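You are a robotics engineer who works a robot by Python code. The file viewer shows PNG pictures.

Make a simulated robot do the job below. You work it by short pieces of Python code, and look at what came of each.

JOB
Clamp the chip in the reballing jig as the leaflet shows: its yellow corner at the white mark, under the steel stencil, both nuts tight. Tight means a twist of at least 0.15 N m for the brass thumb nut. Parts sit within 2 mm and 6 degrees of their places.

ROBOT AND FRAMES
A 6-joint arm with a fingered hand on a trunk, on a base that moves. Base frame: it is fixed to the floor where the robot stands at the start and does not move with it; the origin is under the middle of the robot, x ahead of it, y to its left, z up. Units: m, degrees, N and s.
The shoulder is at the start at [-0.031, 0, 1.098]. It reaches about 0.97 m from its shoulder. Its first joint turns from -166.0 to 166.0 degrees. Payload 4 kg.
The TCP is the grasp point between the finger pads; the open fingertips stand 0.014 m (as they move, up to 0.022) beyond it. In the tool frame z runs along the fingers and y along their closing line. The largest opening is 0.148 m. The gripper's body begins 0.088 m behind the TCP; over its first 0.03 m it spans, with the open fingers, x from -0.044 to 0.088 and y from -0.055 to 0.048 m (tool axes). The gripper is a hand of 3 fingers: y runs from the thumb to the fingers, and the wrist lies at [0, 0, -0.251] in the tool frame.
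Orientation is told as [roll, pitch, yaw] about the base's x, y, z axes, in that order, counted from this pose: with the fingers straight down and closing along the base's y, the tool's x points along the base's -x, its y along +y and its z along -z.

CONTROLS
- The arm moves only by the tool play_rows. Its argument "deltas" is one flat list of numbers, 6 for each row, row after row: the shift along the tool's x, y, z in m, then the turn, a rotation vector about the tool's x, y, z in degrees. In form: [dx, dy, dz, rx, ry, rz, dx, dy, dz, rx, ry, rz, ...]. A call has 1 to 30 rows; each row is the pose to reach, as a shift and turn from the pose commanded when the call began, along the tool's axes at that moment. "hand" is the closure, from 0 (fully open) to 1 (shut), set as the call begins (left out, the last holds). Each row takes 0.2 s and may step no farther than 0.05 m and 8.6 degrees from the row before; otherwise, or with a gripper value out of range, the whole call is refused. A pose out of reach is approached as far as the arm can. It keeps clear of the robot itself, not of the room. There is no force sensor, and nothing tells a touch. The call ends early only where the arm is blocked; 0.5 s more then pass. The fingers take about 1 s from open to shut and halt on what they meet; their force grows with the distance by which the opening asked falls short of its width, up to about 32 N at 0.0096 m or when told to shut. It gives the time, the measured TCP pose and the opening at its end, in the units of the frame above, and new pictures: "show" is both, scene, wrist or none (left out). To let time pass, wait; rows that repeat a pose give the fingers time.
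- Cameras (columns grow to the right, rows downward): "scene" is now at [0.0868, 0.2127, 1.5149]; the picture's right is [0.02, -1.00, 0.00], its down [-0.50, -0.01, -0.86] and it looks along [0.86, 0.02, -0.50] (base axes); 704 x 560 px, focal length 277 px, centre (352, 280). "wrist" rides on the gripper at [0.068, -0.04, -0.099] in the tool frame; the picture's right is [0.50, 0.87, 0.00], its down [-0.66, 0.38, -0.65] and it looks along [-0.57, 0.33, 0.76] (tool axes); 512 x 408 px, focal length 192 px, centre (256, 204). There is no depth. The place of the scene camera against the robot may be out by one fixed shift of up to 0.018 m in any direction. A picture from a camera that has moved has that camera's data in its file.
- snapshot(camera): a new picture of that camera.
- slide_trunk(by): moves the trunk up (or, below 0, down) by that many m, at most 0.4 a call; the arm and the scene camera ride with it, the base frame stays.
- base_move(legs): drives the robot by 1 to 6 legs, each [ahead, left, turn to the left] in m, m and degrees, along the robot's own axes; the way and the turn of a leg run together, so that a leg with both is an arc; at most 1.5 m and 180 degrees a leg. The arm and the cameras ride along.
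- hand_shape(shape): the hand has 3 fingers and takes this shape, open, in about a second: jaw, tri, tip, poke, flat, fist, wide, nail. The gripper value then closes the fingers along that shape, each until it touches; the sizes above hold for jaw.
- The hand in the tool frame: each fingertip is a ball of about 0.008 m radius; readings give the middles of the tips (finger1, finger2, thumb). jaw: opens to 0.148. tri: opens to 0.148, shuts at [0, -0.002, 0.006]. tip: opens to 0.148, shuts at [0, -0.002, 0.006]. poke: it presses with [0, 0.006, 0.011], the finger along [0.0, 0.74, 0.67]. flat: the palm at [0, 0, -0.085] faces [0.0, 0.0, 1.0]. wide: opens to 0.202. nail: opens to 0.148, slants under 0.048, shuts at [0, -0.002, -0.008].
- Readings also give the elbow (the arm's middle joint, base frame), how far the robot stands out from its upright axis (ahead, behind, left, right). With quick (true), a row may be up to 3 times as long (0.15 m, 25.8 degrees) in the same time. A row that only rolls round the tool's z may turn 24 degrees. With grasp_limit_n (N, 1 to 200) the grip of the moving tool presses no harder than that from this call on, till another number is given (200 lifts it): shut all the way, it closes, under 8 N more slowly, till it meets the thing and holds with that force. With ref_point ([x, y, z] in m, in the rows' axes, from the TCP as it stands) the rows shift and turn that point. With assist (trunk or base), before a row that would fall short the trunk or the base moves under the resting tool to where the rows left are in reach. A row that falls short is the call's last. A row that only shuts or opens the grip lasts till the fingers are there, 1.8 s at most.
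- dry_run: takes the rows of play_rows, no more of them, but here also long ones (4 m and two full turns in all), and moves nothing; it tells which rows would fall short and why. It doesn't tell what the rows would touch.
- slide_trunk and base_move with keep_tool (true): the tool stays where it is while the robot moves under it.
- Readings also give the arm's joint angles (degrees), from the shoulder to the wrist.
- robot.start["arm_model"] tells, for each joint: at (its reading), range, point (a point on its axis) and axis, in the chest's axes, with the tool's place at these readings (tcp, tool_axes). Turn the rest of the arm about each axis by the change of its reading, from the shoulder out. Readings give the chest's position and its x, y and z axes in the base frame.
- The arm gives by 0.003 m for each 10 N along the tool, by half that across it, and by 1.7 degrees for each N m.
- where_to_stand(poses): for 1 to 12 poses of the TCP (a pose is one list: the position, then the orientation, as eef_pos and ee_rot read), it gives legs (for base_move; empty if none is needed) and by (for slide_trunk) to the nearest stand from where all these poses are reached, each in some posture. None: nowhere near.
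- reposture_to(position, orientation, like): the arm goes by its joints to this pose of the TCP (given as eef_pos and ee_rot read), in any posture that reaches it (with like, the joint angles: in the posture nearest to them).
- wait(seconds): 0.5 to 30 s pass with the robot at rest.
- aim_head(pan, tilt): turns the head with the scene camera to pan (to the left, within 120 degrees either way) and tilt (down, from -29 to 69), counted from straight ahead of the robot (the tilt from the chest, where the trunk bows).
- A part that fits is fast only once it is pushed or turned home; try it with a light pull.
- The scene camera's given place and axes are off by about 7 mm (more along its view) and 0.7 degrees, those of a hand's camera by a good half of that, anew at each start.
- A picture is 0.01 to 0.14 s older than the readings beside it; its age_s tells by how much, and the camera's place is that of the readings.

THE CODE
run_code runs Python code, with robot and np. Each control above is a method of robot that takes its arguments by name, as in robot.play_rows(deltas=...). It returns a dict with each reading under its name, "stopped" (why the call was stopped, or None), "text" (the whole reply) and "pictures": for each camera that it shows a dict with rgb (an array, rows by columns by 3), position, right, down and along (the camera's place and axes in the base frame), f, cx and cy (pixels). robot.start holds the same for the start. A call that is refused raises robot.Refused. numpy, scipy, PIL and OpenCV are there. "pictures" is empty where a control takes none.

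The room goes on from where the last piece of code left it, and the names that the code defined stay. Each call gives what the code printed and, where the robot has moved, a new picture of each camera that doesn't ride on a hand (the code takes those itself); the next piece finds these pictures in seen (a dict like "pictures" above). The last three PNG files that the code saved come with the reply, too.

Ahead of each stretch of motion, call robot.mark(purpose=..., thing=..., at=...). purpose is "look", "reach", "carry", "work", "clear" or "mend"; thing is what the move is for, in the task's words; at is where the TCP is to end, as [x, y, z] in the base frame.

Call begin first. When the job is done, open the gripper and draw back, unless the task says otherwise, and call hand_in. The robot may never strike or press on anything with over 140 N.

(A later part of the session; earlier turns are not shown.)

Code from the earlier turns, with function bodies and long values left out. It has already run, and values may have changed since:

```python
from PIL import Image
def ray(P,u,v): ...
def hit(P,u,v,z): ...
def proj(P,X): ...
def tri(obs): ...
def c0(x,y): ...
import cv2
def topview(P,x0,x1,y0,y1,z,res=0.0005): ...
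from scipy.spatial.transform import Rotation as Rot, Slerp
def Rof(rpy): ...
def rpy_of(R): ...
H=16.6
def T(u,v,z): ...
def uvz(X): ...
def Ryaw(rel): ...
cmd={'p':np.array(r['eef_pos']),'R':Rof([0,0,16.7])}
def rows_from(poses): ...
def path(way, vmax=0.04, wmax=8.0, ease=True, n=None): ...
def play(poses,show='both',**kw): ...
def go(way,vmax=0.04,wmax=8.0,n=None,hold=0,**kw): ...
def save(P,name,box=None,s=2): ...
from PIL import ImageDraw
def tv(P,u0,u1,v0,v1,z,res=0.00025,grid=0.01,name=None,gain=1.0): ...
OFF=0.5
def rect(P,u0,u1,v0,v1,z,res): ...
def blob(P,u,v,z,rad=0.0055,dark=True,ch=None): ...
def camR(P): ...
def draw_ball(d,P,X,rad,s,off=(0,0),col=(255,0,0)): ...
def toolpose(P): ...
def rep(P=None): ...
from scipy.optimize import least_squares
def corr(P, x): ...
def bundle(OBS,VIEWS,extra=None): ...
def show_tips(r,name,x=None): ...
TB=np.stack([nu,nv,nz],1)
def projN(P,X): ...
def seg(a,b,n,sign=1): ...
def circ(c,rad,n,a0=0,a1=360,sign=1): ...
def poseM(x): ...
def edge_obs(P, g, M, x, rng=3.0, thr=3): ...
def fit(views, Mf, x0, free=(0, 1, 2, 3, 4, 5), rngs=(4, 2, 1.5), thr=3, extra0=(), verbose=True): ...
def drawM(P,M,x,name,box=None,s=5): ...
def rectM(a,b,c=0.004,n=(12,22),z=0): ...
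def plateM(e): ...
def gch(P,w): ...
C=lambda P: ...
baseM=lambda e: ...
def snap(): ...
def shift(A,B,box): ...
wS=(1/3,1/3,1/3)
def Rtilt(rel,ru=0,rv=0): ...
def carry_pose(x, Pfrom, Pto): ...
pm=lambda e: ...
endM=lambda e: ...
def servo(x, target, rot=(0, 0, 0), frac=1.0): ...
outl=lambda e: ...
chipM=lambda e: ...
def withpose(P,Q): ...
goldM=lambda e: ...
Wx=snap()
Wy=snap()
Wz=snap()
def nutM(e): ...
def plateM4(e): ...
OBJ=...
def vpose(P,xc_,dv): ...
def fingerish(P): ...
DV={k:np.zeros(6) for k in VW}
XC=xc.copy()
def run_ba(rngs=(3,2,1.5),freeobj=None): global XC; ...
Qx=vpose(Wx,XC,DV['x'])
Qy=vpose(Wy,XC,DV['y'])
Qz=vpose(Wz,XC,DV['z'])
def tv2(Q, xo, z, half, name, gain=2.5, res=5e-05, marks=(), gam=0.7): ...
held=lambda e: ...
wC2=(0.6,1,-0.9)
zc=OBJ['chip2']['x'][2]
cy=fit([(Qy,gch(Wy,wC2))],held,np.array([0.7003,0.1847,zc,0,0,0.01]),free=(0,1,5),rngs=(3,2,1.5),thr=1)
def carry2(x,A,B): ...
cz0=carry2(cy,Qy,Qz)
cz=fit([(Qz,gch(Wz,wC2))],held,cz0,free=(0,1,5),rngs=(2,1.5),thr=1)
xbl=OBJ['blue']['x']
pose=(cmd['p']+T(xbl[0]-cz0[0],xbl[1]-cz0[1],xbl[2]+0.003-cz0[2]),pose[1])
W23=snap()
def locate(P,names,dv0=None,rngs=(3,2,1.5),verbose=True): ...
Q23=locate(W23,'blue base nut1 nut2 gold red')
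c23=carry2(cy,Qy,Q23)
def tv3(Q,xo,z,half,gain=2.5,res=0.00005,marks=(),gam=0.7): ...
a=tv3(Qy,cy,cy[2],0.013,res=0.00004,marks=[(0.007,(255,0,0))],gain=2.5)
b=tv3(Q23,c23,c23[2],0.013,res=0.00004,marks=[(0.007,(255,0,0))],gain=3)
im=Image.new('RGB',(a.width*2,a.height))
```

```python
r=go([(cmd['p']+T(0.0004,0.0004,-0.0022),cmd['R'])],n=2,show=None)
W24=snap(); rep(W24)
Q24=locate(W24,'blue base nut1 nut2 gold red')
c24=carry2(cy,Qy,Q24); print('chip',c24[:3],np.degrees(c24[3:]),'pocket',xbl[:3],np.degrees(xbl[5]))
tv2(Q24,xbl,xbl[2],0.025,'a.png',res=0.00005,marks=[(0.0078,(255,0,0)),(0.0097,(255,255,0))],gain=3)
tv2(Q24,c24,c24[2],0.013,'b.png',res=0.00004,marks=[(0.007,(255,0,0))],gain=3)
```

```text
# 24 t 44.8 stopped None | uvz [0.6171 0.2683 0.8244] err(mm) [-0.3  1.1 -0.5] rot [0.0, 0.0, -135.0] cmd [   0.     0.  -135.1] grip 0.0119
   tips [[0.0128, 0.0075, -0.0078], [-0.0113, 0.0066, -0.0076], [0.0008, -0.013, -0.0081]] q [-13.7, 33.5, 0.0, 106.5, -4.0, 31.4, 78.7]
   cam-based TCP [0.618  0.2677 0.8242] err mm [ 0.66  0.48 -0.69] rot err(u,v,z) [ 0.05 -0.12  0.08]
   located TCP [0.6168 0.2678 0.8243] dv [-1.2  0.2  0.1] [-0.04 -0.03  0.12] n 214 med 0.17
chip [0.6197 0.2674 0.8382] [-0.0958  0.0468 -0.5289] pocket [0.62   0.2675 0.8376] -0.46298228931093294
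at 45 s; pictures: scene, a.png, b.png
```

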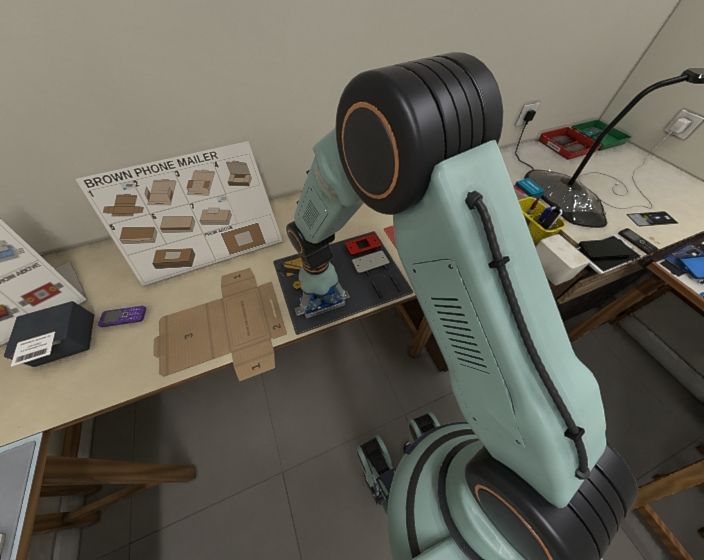

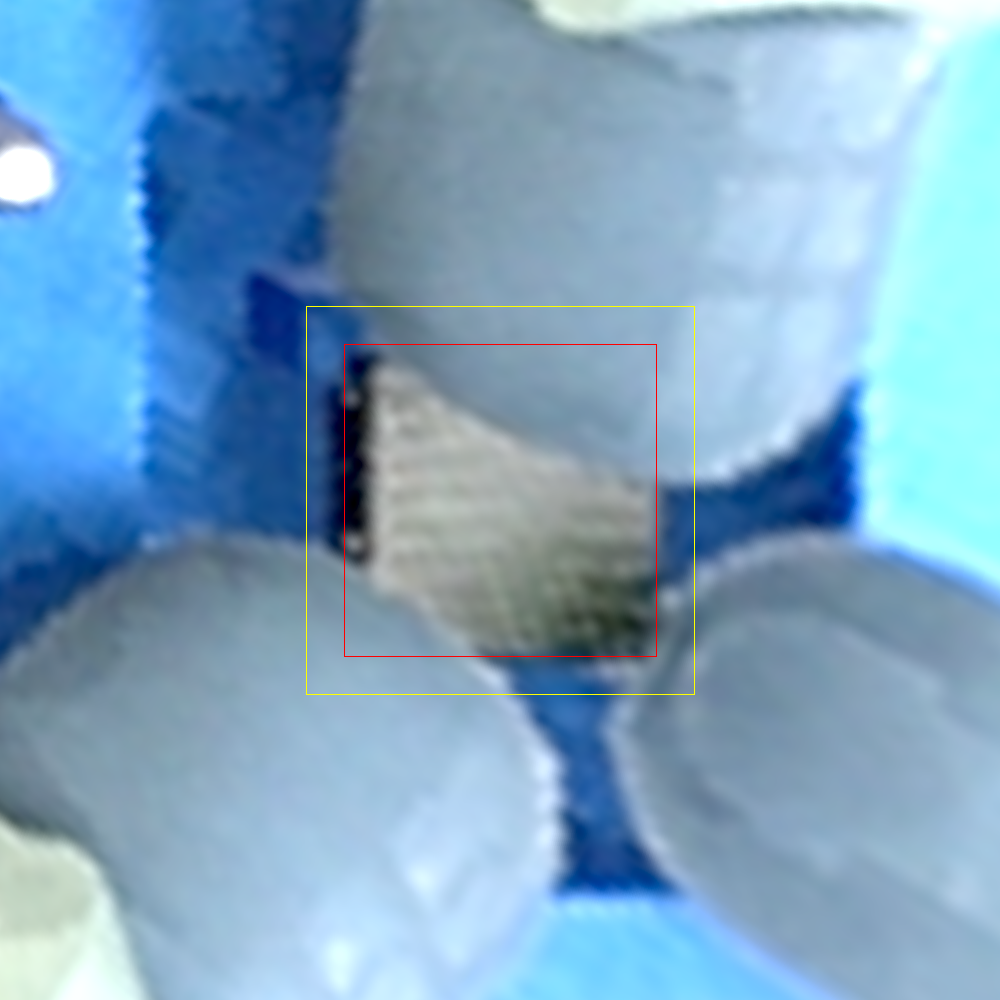

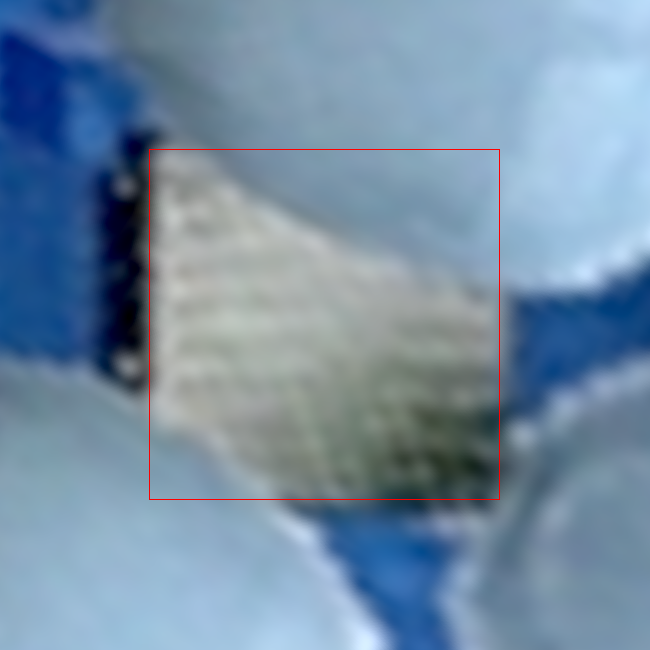

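```python
r=go([(cmd['p']+T(0.0006,0.0,-0.0012),cmd['R'])],n=1,show=None,grasp_limit_n=2)
W25=snap(); rep(W25)
Q25=locate(W25,'blue base nut1 nut2 gold red')
c25=carry2(cy,Qy,Q25); print('chip',c25[:3],np.degrees(c25[3:]),'pocket',xbl[:3],np.degrees(xbl[5]))
tv2(Q25,xbl,xbl[2],0.025,'a.png',res=0.00005,marks=[(0.0078,(255,0,0)),(0.0097,(255,255,0))],gain=3)
tv2(Q25,c25,c25[2],0.013,'b.png',res=0.00004,marks=[(0.007,(255,0,0))],gain=3)
```

```text
# 25 t 45.2 stopped None | uvz [0.6171 0.2685 0.8242] err(mm) [-0.8  1.3  0.5] rot [0.1, 0.0, -135.0] cmd [   0.     0.  -135.1] grip 0.0123
   tips [[0.0128, 0.0075, -0.0078], [-0.0113, 0.0066, -0.0076], [0.0008, -0.013, -0.0081]] q [-13.7, 33.5, 0.0, 106.5, -4.1, 31.3, 78.7]
   cam-based TCP [0.6181 0.2678 0.824 ] err mm [0.13 0.58 0.29] rot err(u,v,z) [ 0.06 -0.14  0.09]
   located TCP [0.6169 0.268  0.824 ] dv [-1.1  0.3 -0. ] [-0.07 -0.01  0.1 ] n 216 med 0.17
chip [0.6198 0.2676 0.8378] [-0.1156  0.0421 -0.5356] pocket [0.62   0.2675 0.8376] -0.46298228931093294
at 45 s; pictures: scene, a.png, b.png
```

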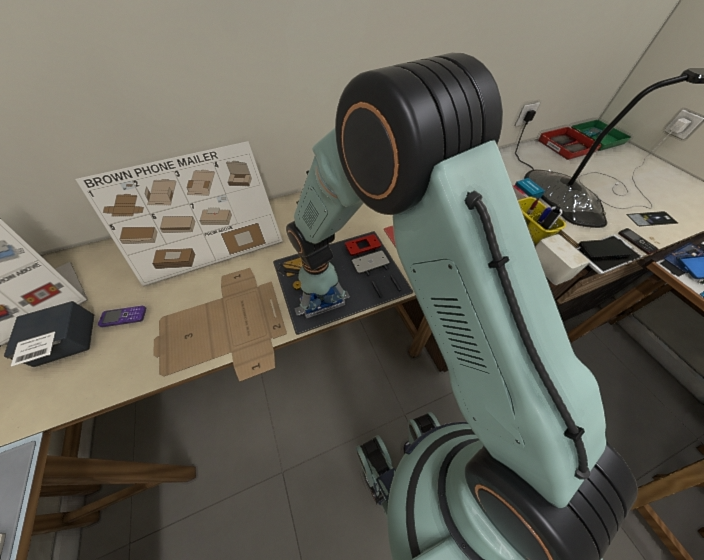

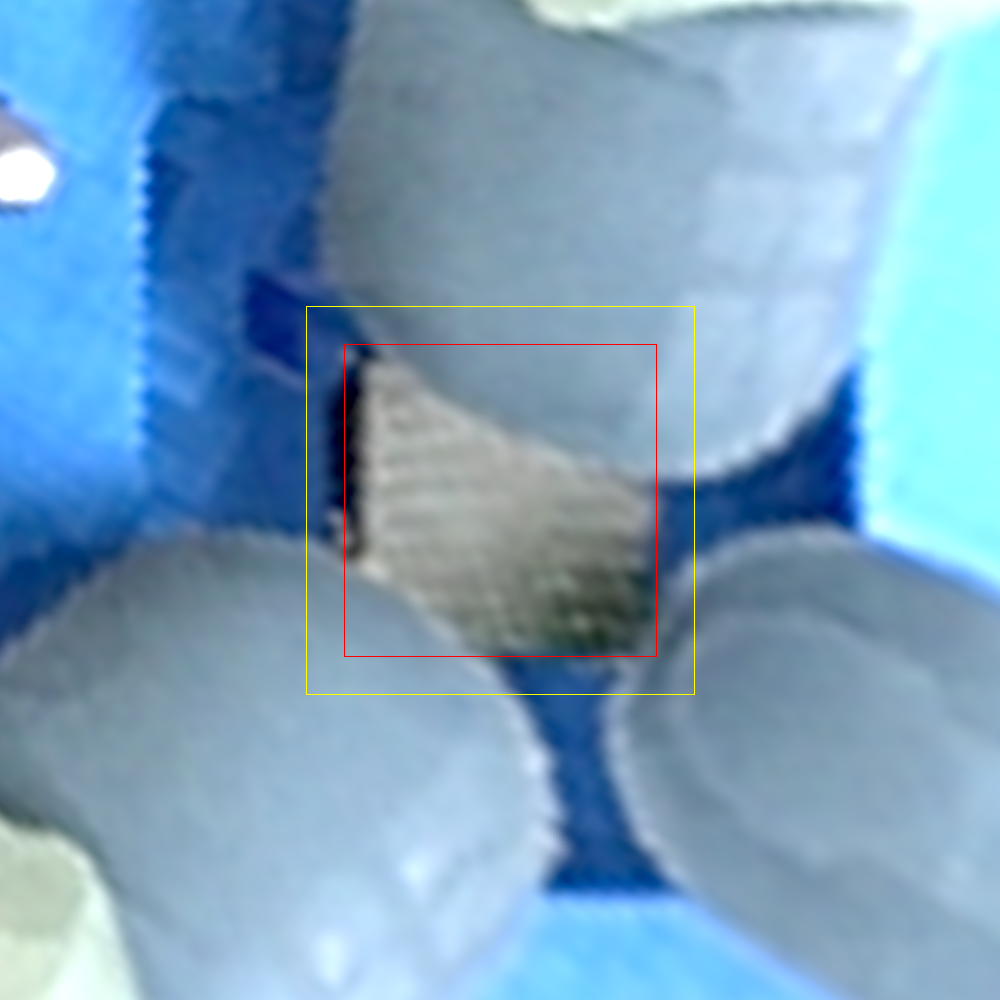

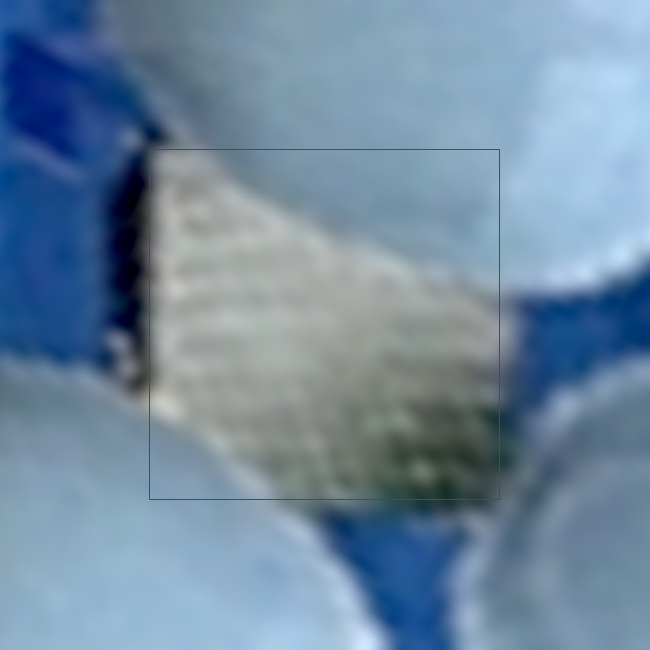

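```python
robot.mark(purpose="clear", thing="green chip", at=list(map(float,cmd['p']+T(0,0,0.03))))
p_=cmd['p'].copy(); Rk=cmd['R']
r=play([(p_+T(0,0,0.0003),Rk)]*3+[(p_+T(0,0,dz),Rk) for dz in (0.003,0.010,0.020,0.028,0.031)],hand=0.84,show=None)
W26=snap(); rep(W26)
Q26=locate(W26,'blue base nut1 nut2 gold red')
tv2(Q26,xbl,xbl[2],0.025,'a.png',res=0.00005,marks=[(0.0078,(255,0,0))],gain=1.8)
save(W26,'b.png',box=(196,100,316,220),s=9)
```

```text
# 26 t 47.8 stopped None | uvz [0.6189 0.2684 0.854 ] err(mm) [ 0.9  1.2 -0.7] rot [0.1, 0.0, -135.0] cmd [   0.     0.  -135.1] grip 0.0237
   tips [[0.0185, 0.0099, -0.0077], [-0.0171, 0.0099, -0.0087], [0.0005, -0.02, -0.0087]] q [-13.9, 30.1, 0.0, 106.4, -3.7, 34.8, 78.4]
   cam-based TCP [0.6179 0.2687 0.8532] err mm [-0.04  1.54 -1.56] rot err(u,v,z) [ 0.14 -0.08  0.17]
   located TCP [0.618  0.2687 0.8534] dv [ 0.1 -0.   0.3] [-0.19 -0.02 -0.01] n 309 med 0.17
at 48 s; pictures: scene, a.png, b.png
```

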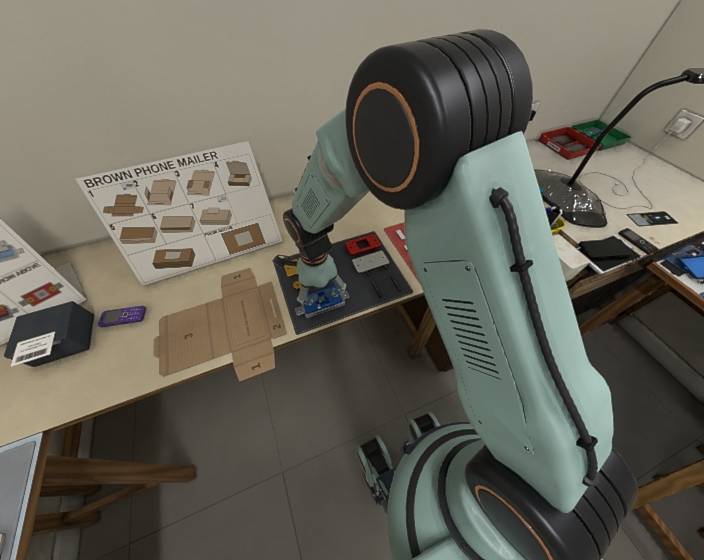

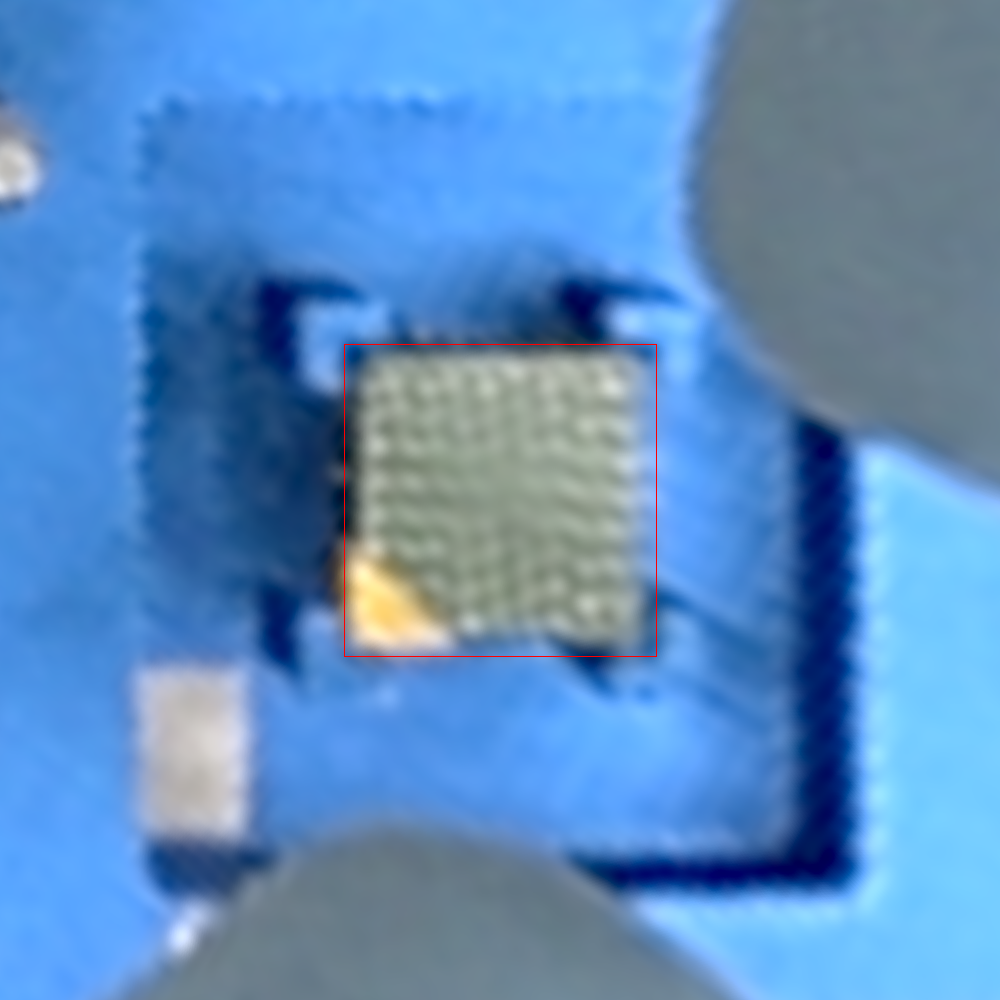

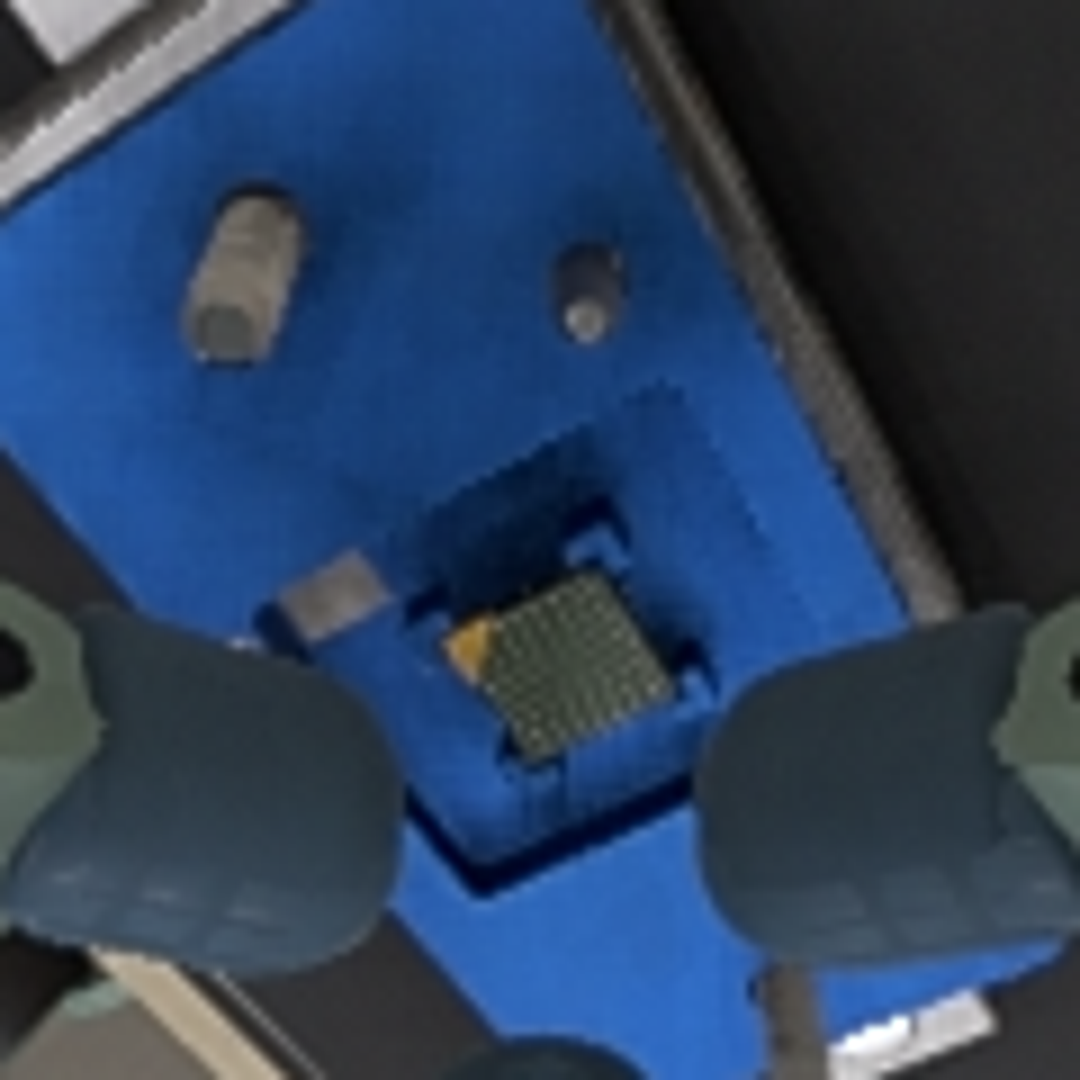

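```python
robot.mark(purpose="reach", thing="steel stencil", at=list(map(float,T(0.691,0.0615,0.8175))))
r=robot.hand_shape(shape='jaw')
r=go([(T(0.622,0.262,0.872),Ryaw(-148)),(T(0.655,0.17,0.876),Ryaw(-133)),(T(0.688,0.075,0.856),Ryaw(-121)),(T(0.6938,0.0615,0.838),Ryaw(-119.8))],vmax=0.04,hand=0.487,grasp_limit_n=10,show=None)
W27=snap(); rep(W27)
Q27=locate(W27,'steel red')
def tips_now():
    return np.array(robot.dry_run(deltas=[0]*6)['fingertips at the last pose, as now bent (base frame)'])
print([uvz(x) for x in tips_now()])
r['pictures']['wrist']=W27
save(W27,'a.png',s=3)
```

```text
# 27 t 51.1 stopped None | uvz [0.6946 0.0619 0.8382] err(mm) [0.8 0.4 0.2] rot [-0.2, 0.1, -103.1] cmd [   0.     0.  -103.2] grip 0.0754
   tips [[0.0391, 0.0232, 0.0067], [-0.0394, 0.0226, 0.0058], [0.0006, -0.0459, 0.0052]] q [9.3, 39.2, 0.0, 90.1, 2.4, 42.1, 18.8]
   cam-based TCP [0.694  0.063  0.8383] err mm [0.2  1.49 0.28] rot err(u,v,z) [0.16 0.07 0.03]
   located TCP [0.6946 0.0631 0.8385] dv [0.6 0.1 0.2] [-0.    0.06 -0.09] n 222 med 0.18
[array([0.7336, 0.0839, 0.831 ]), array([0.6946, 0.0162, 0.831 ]), array([0.6535, 0.0848, 0.831 ])]
at 51 s; pictures: scene, a.png
```

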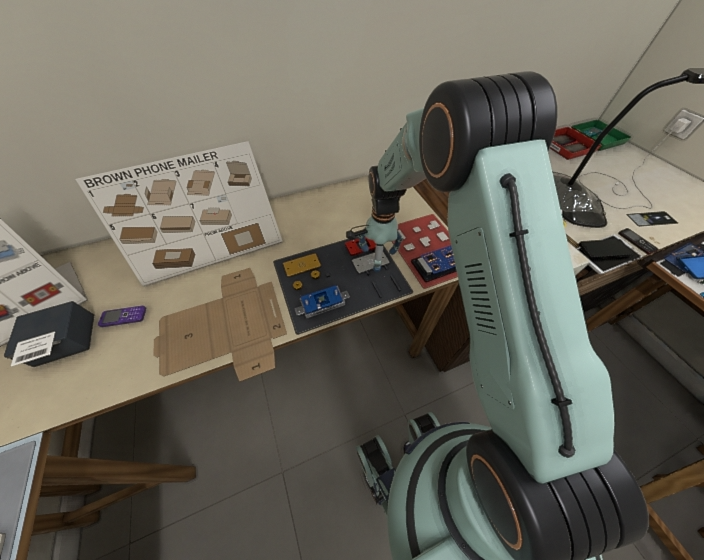

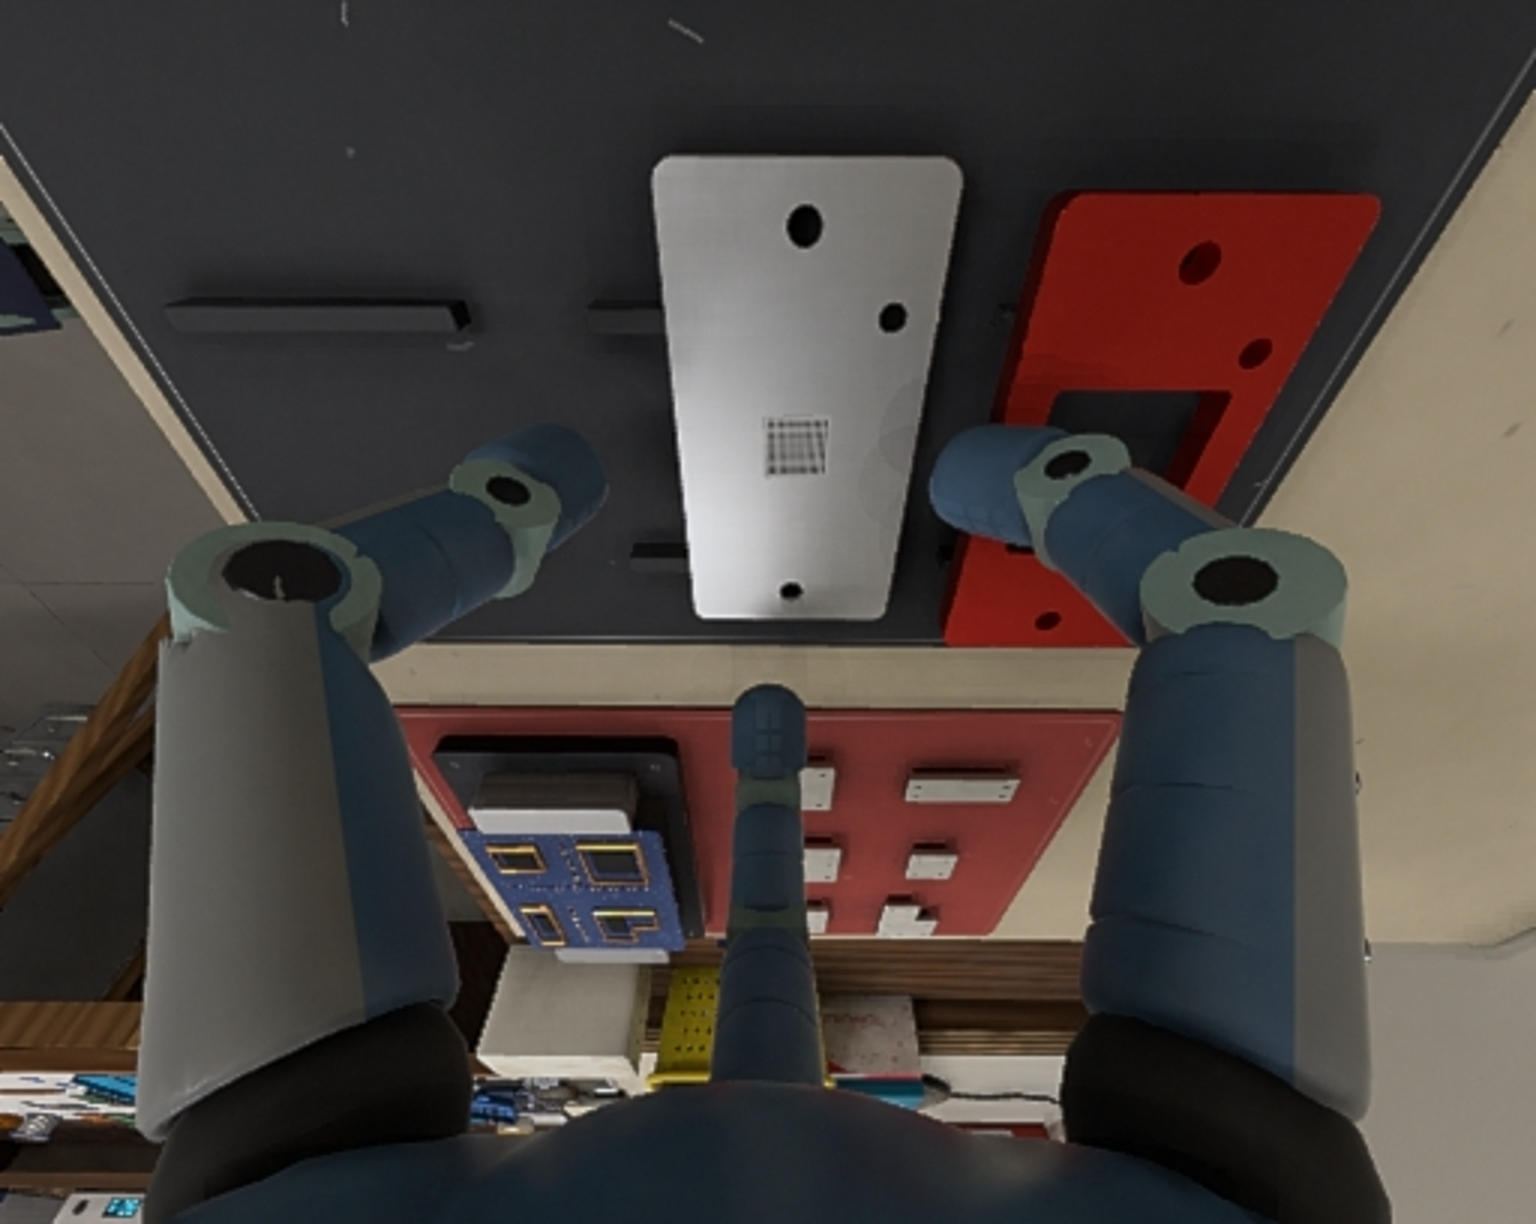

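```python
Rk=Ryaw(-119.8)
ps=[(T(0.6934,0.0606,0.832),Rk),(T(0.6932,0.0603,0.8255),Rk),(T(0.6932,0.0603,0.8230),Rk),(T(0.6915,0.0603,0.8229),Rk),(T(0.6870,0.0603,0.8229),Rk),(T(0.6822,0.0603,0.8229),Rk)]
r=play(ps,show=None)
W28=snap(); rep(W28)
Q28=locate(W28,'red')
so=OBJ['steel']; sM=lambda e:plateM(so['x'][6:])
xs1=fit([(Q28,gch(W28,wS))],sM,so['x'][:6]+[-0.009,0,0,0,0,0],rngs=(12,6,3,1.5))
save(W28,'a.png',s=3)
```

```text
# 28 t 52.6 stopped None | uvz [0.6822 0.0621 0.8226] err(mm) [-0.   1.8 -0.3] rot [0.0, 0.3, -103.2] cmd [   0.     0.  -103.2] grip 0.076
   tips [[0.0401, 0.0228, 0.0056], [-0.0394, 0.0226, 0.0058], [0.0006, -0.0459, 0.0052]] q [9.6, 39.6, 0.0, 92.8, 2.6, 38.9, 18.3]
   cam-based TCP [0.6833 0.0608 0.8218] err mm [ 1.1   0.51 -1.06] rot err(u,v,z) [ 0.19 -0.15  0.04]
   located TCP [0.6831 0.061  0.8226] dv [-0.2  0.2  0.7] [ 0.05  0.03 -0.02] n 101 med 0.19
fit [0.6958 0.0832 0.8248] rot deg [-0.17  5.87  1.79] extra [] n 108 med 0.15
at 53 s; pictures: scene, a.png
```

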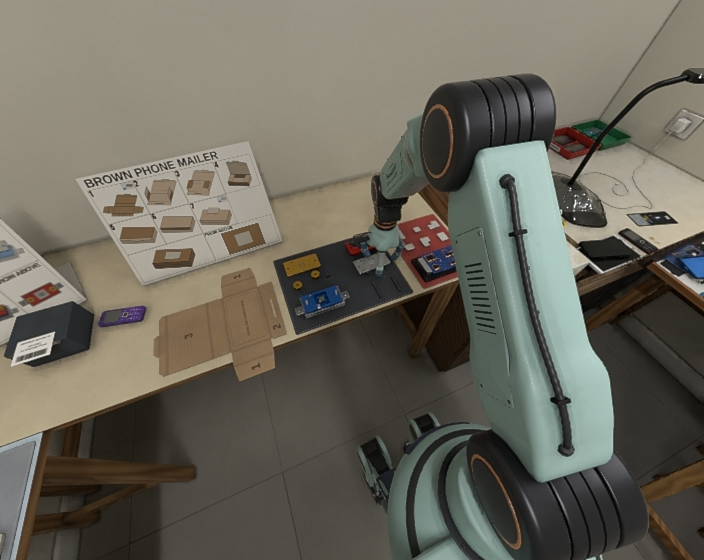

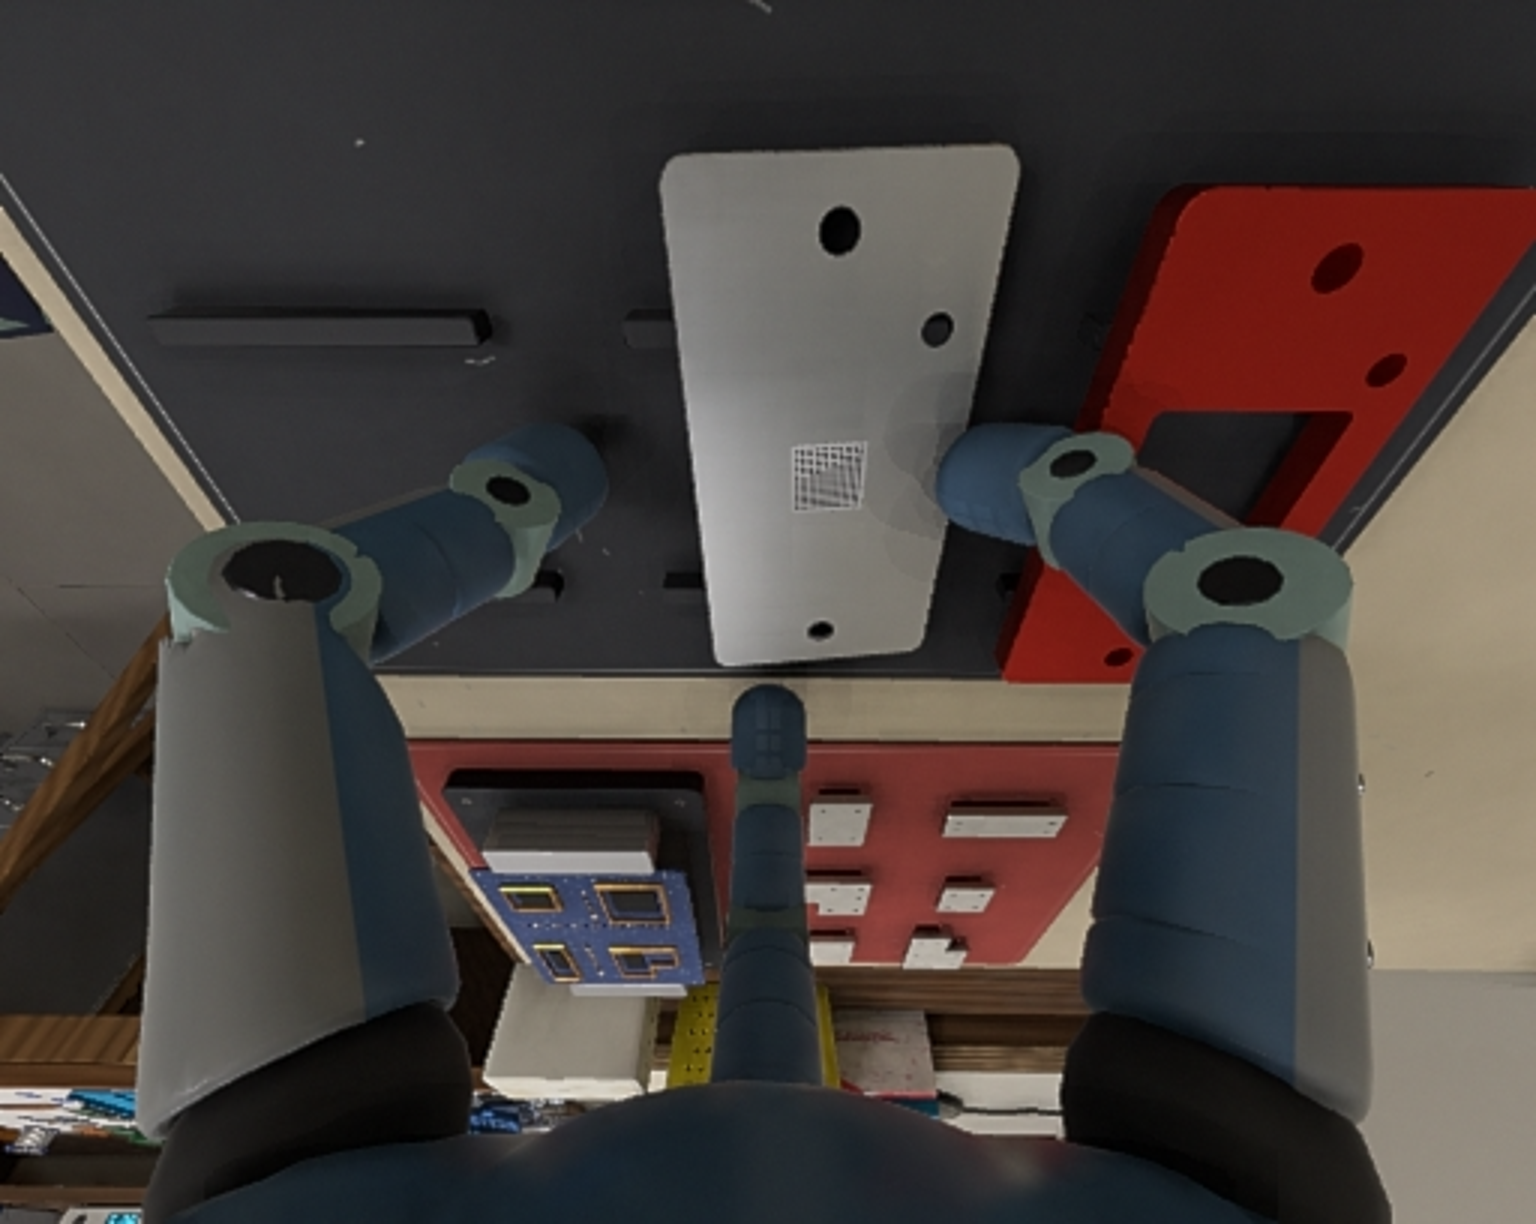

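```python
Rk=Ryaw(-118.4)
ps=[(T(0.6850,0.0602,0.8232),Ryaw(-119.4)),(T(0.6890,0.0600,0.8230),Ryaw(-118.8)),(T(0.6908,0.0598,0.8215),Rk),(T(0.6910,0.0598,0.8180),Rk)]
r=play(ps,show=None)
W29=snap(); rep(W29)
Q29=locate(W29,'red')
xs2=fit([(Q29,gch(W29,wS))],sM,np.array([0.6958,0.0832,0.8231,0,0,0.03]),rngs=(6,3,1.5))
save(W29,'a.png',box=(150,20,400,270),s=4)
```

```text
# 29 t 53.7 stopped None | uvz [0.6911 0.0584 0.8181] err(mm) [ 0.1 -1.4  0.1] rot [-0.1, 0.2, -101.9] cmd [   0.     0.  -101.8] grip 0.0761
   tips [[0.0401, 0.0228, 0.0056], [-0.0394, 0.0226, 0.0058], [0.0006, -0.0459, 0.0052]] q [9.6, 41.1, 0.0, 90.7, 2.6, 39.5, 17.1]
   cam-based TCP [0.6909 0.0604 0.8173] err mm [-0.09  0.61 -0.74] rot err(u,v,z) [ 0.25 -0.06 -0.08]
   located TCP [0.6909 0.0605 0.8173] dv [-0.   0.1  0. ] [ 0.03  0.03 -0.02] n 104 med 0.19
fit [0.6953 0.0834 0.823 ] rot deg [-0.23 -0.18  1.3 ] extra [] n 108 med 0.14
at 54 s; pictures: scene, a.png
```

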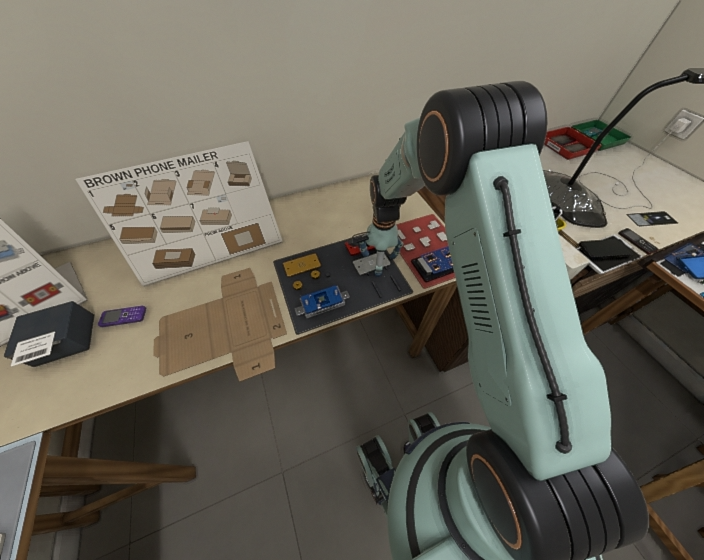

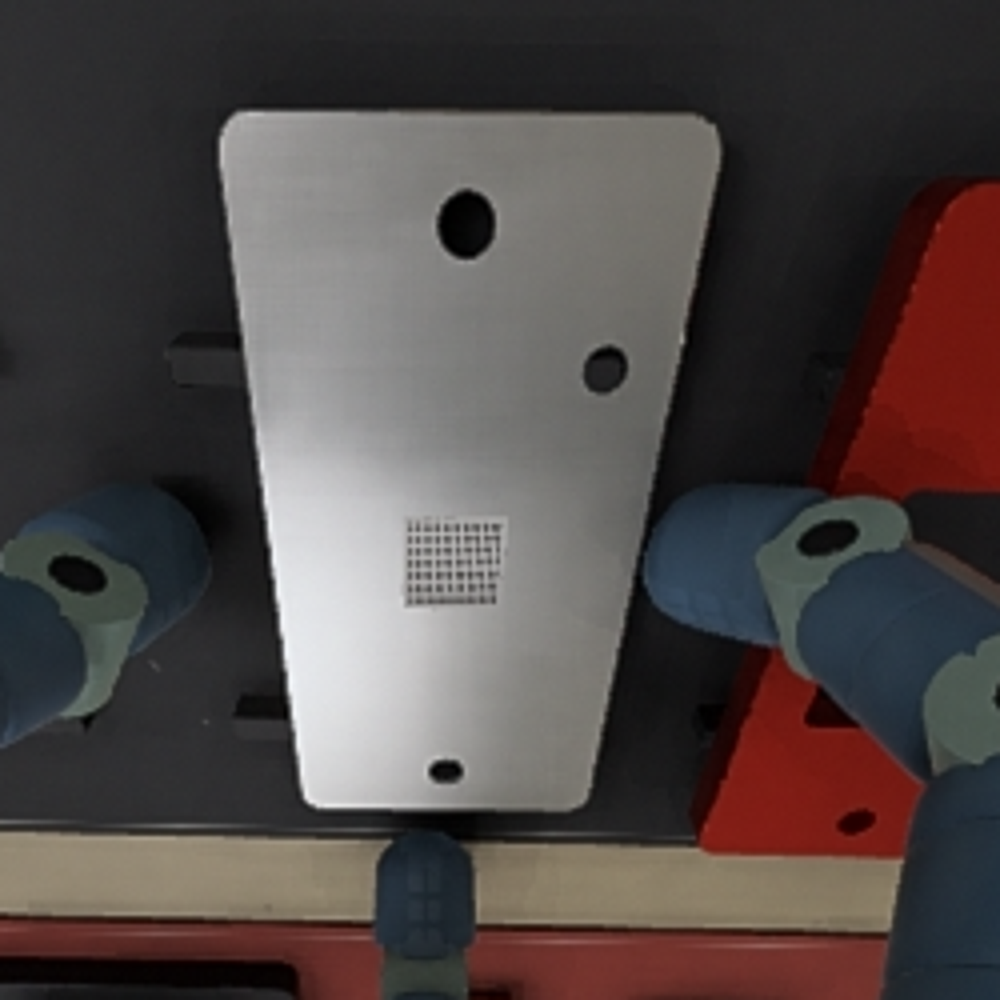

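```python
r=go([(T(0.6912,0.0598,0.8168),Rk)],n=1,hold=2,hand=0.66,grasp_limit_n=7,show=None)
W30=snap(); rep(W30)
Q30=locate(W30,'red')
xs3=fit([(Q30,gch(W30,wS))],sM,xs2+[-0.0025,0,0,0,0,0],rngs=(8,4,2,1.5))
save(W30,'a.png',box=(150,20,400,270),s=4)
```

```text
# 30 t 54.8 stopped None | uvz [0.691  0.0603 0.8162] err(mm) [-0.2  0.5 -0.6] rot [0.0, 0.2, -101.9] cmd [   0.     0.  -101.8] grip 0.058
   tips [[0.0306, 0.0201, 0.0052], [-0.0296, 0.0178, 0.0049], [0.0001, -0.0376, 0.0058]] q [9.6, 41.1, 0.0, 90.8, 2.7, 39.3, 17.1]
   cam-based TCP [0.6912 0.0601 0.8178] err mm [-0.04  0.25  1.03] rot err(u,v,z) [ 0.13 -0.15 -0.12]
   located TCP [0.6909 0.0599 0.8168] dv [-0.3 -0.2 -1. ] [ 0.06  0.   -0.07] n 99 med 0.17
fit [0.692  0.0843 0.823 ] rot deg [-0.35  0.08  0.29] extra [] n 102 med 0.15
at 55 s; pictures: scene, a.png
```

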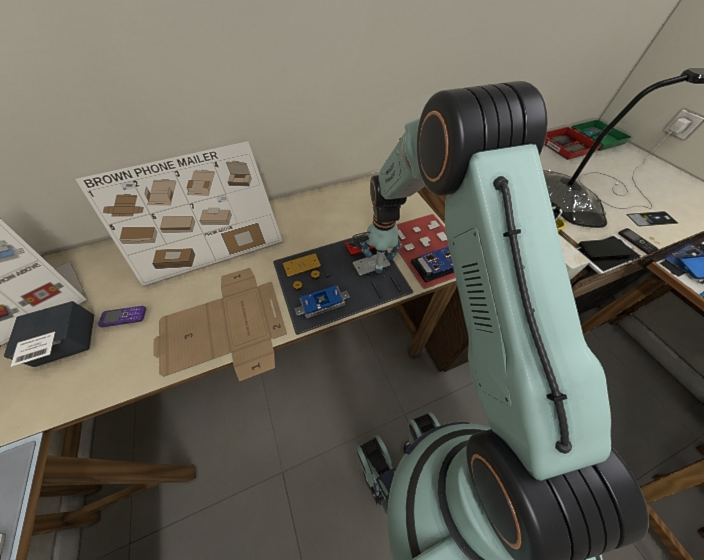

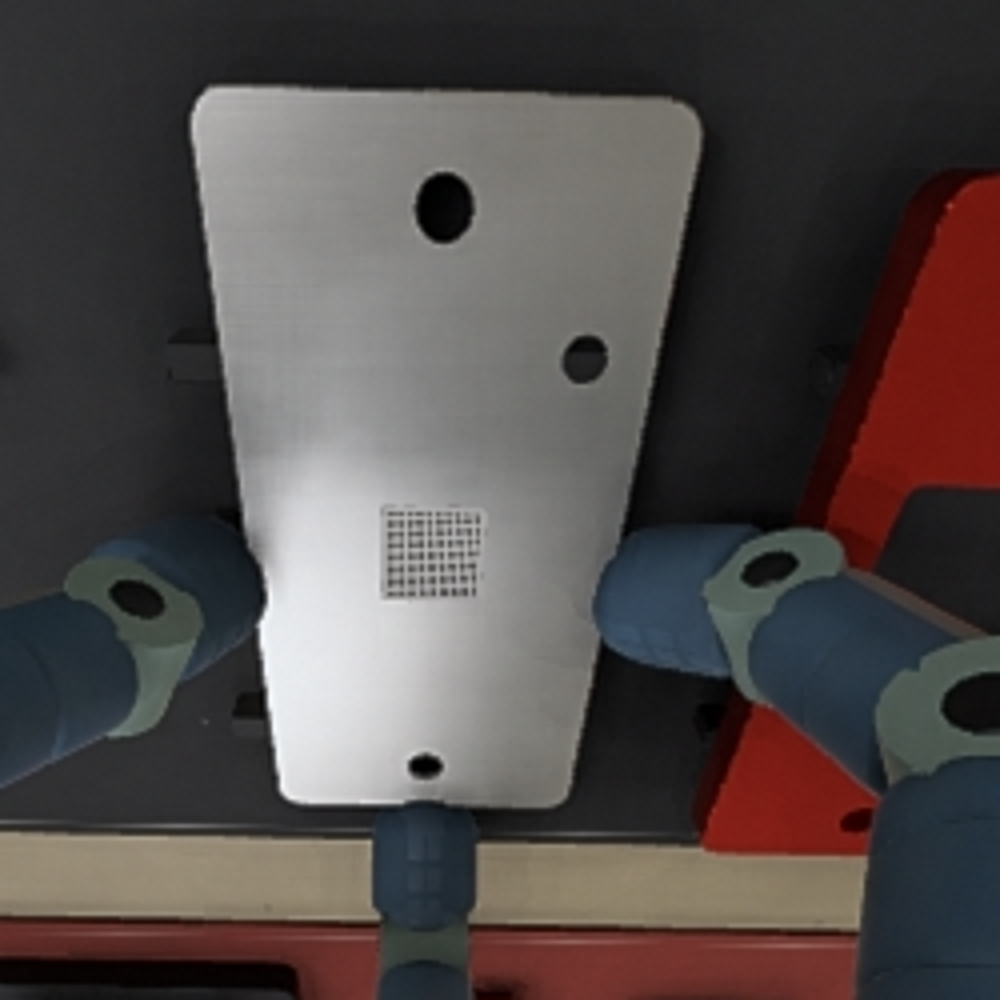

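```python
robot.mark(purpose="carry", thing="steel stencil", at=list(map(float,T(0.6195,0.243,0.832))))
p_=cmd['p'].copy()
r=play([(p_+T(0,0,dz),Rk) for dz in (0.003,0.009,0.016)],show=None)
W31=snap(); rep(W31)
Q31=locate(W31,'red')
xe=carry2(xs3,Q30,Q31); print(xe[:3],np.degrees(xe[3:]))
xs4=fit([(Q31,gch(W31,wS))],sM,xe,rngs=(8,4,2,1.5))
save(W31,'a.png',box=(150,20,400,270),s=4)
```

```text
# 31 t 55.9 stopped None | uvz [0.6907 0.06   0.8332] err(mm) [-0.5  0.2  0.4] rot [0.0, 0.2, -101.9] cmd [   0.     0.  -101.8] grip 0.0485
   tips [[0.0251, 0.0166, 0.0052], [-0.0216, 0.013, 0.0037], [0.0002, -0.0305, 0.0049]] q [9.6, 39.4, 0.0, 91.0, 2.5, 40.8, 17.2]
   cam-based TCP [0.6907 0.0622 0.8313] err mm [-0.53  2.42 -1.55] rot err(u,v,z) [ 0.18 -0.07 -0.15]
   located TCP [0.6904 0.0607 0.8323] dv [-0.2 -1.5  1.1] [ 0.    0.04 -0.05] n 91 med 0.18
[0.6916 0.0851 0.8385] [-0.3543  0.198   0.294 ]
fit [0.6921 0.0867 0.8407] rot deg [ 5.87 -0.75  1.21] extra [] n 38 med 0.14
at 56 s; pictures: scene, a.png
```

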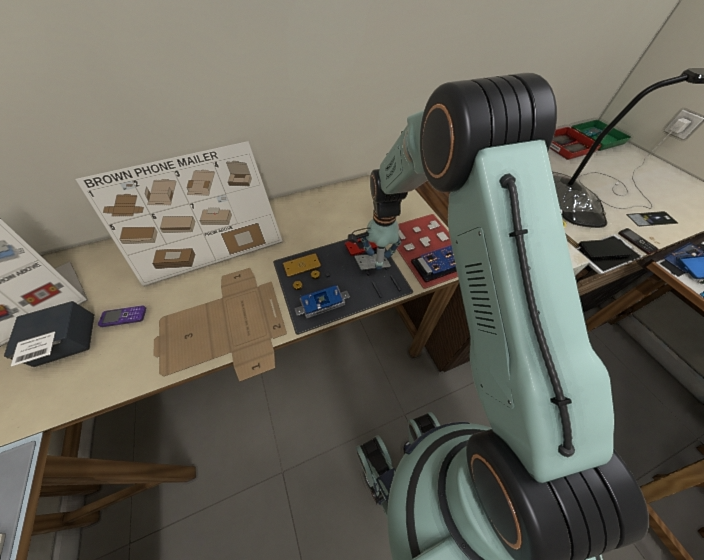

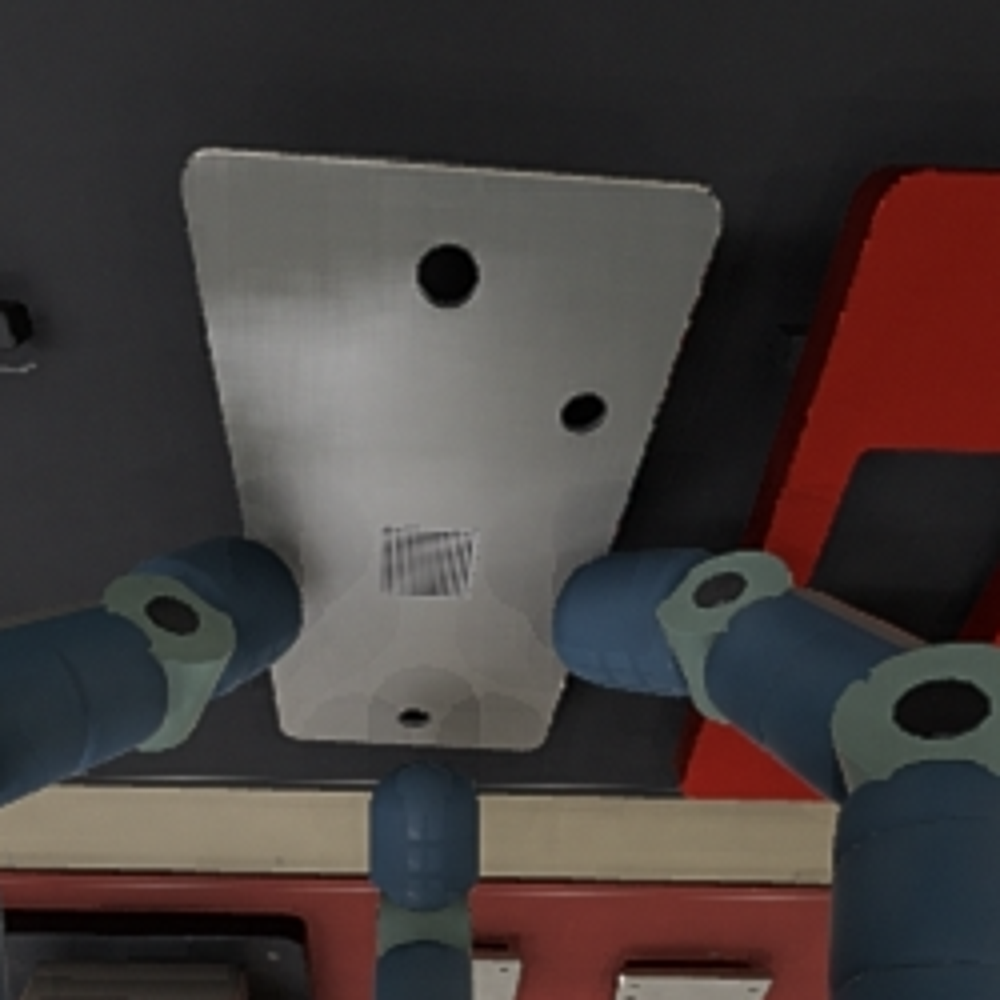

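```python
W32=snap(); rep(W32)
print([uvz(x) for x in tips_now()])
save(W32,'a.png',box=(150,20,400,270),s=4)
def pnp(Q,pts3,pix,x0):
    def res(x):
        R,t=poseM(x); return (projN(Q,np.array(pts3)@R.T+t)-np.array(pix)).ravel()
    s=least_squares(res,x0); print('pnp',s.x[:3],np.degrees(s.x[3:]),np.round(s.fun,1)); return s.x
px=lambda x,y:(150+x/4,20+y/4)
x_=pnp(Q31,[(0,0.042,0),(0.018,0.027,0),(0,-0.042,0),(0,0,0),(-0.027,0.052,0),(0.027,0.052,0)],[px(448,275),px(583,412),px(414,716),px(428,563),px(176,145),px(730,187)],xe)
xs4=fit([(Q31,gch(W31,wS))],sM,x_,rngs=(3,2,1.5))
S=robot.snapshot(camera='scene')['pictures']['scene']
c=proj(S,T(0.69,0.08,0.82)); save(S,'b.png',box=(int(c[0])-40,int(c[1])-35,int(c[0])+40,int(c[1])+30),s=12)
```

```text
cam-based TCP [0.6907 0.0622 0.8313] err mm [-0.53  2.42 -1.55] rot err(u,v,z) [ 0.18 -0.07 -0.15]
[array([0.7181, 0.0739, 0.827 ]), array([0.6915, 0.0339, 0.828 ]), array([0.6639, 0.0744, 0.827 ])]
pnp [0.6908 0.082  0.8345] [16.0829 -0.8973 -1.6458] [-0.  -0.1 -0.1 -0.2  0.3  0.3 -0.4 -0.3  0.   0.1  0.2  0.2]
fit [0.6908 0.082  0.835 ] rot deg [16.39 -0.19 -1.71] extra [] n 99 med 0.14
at 56 s; pictures: scene, a.png, b.png
```

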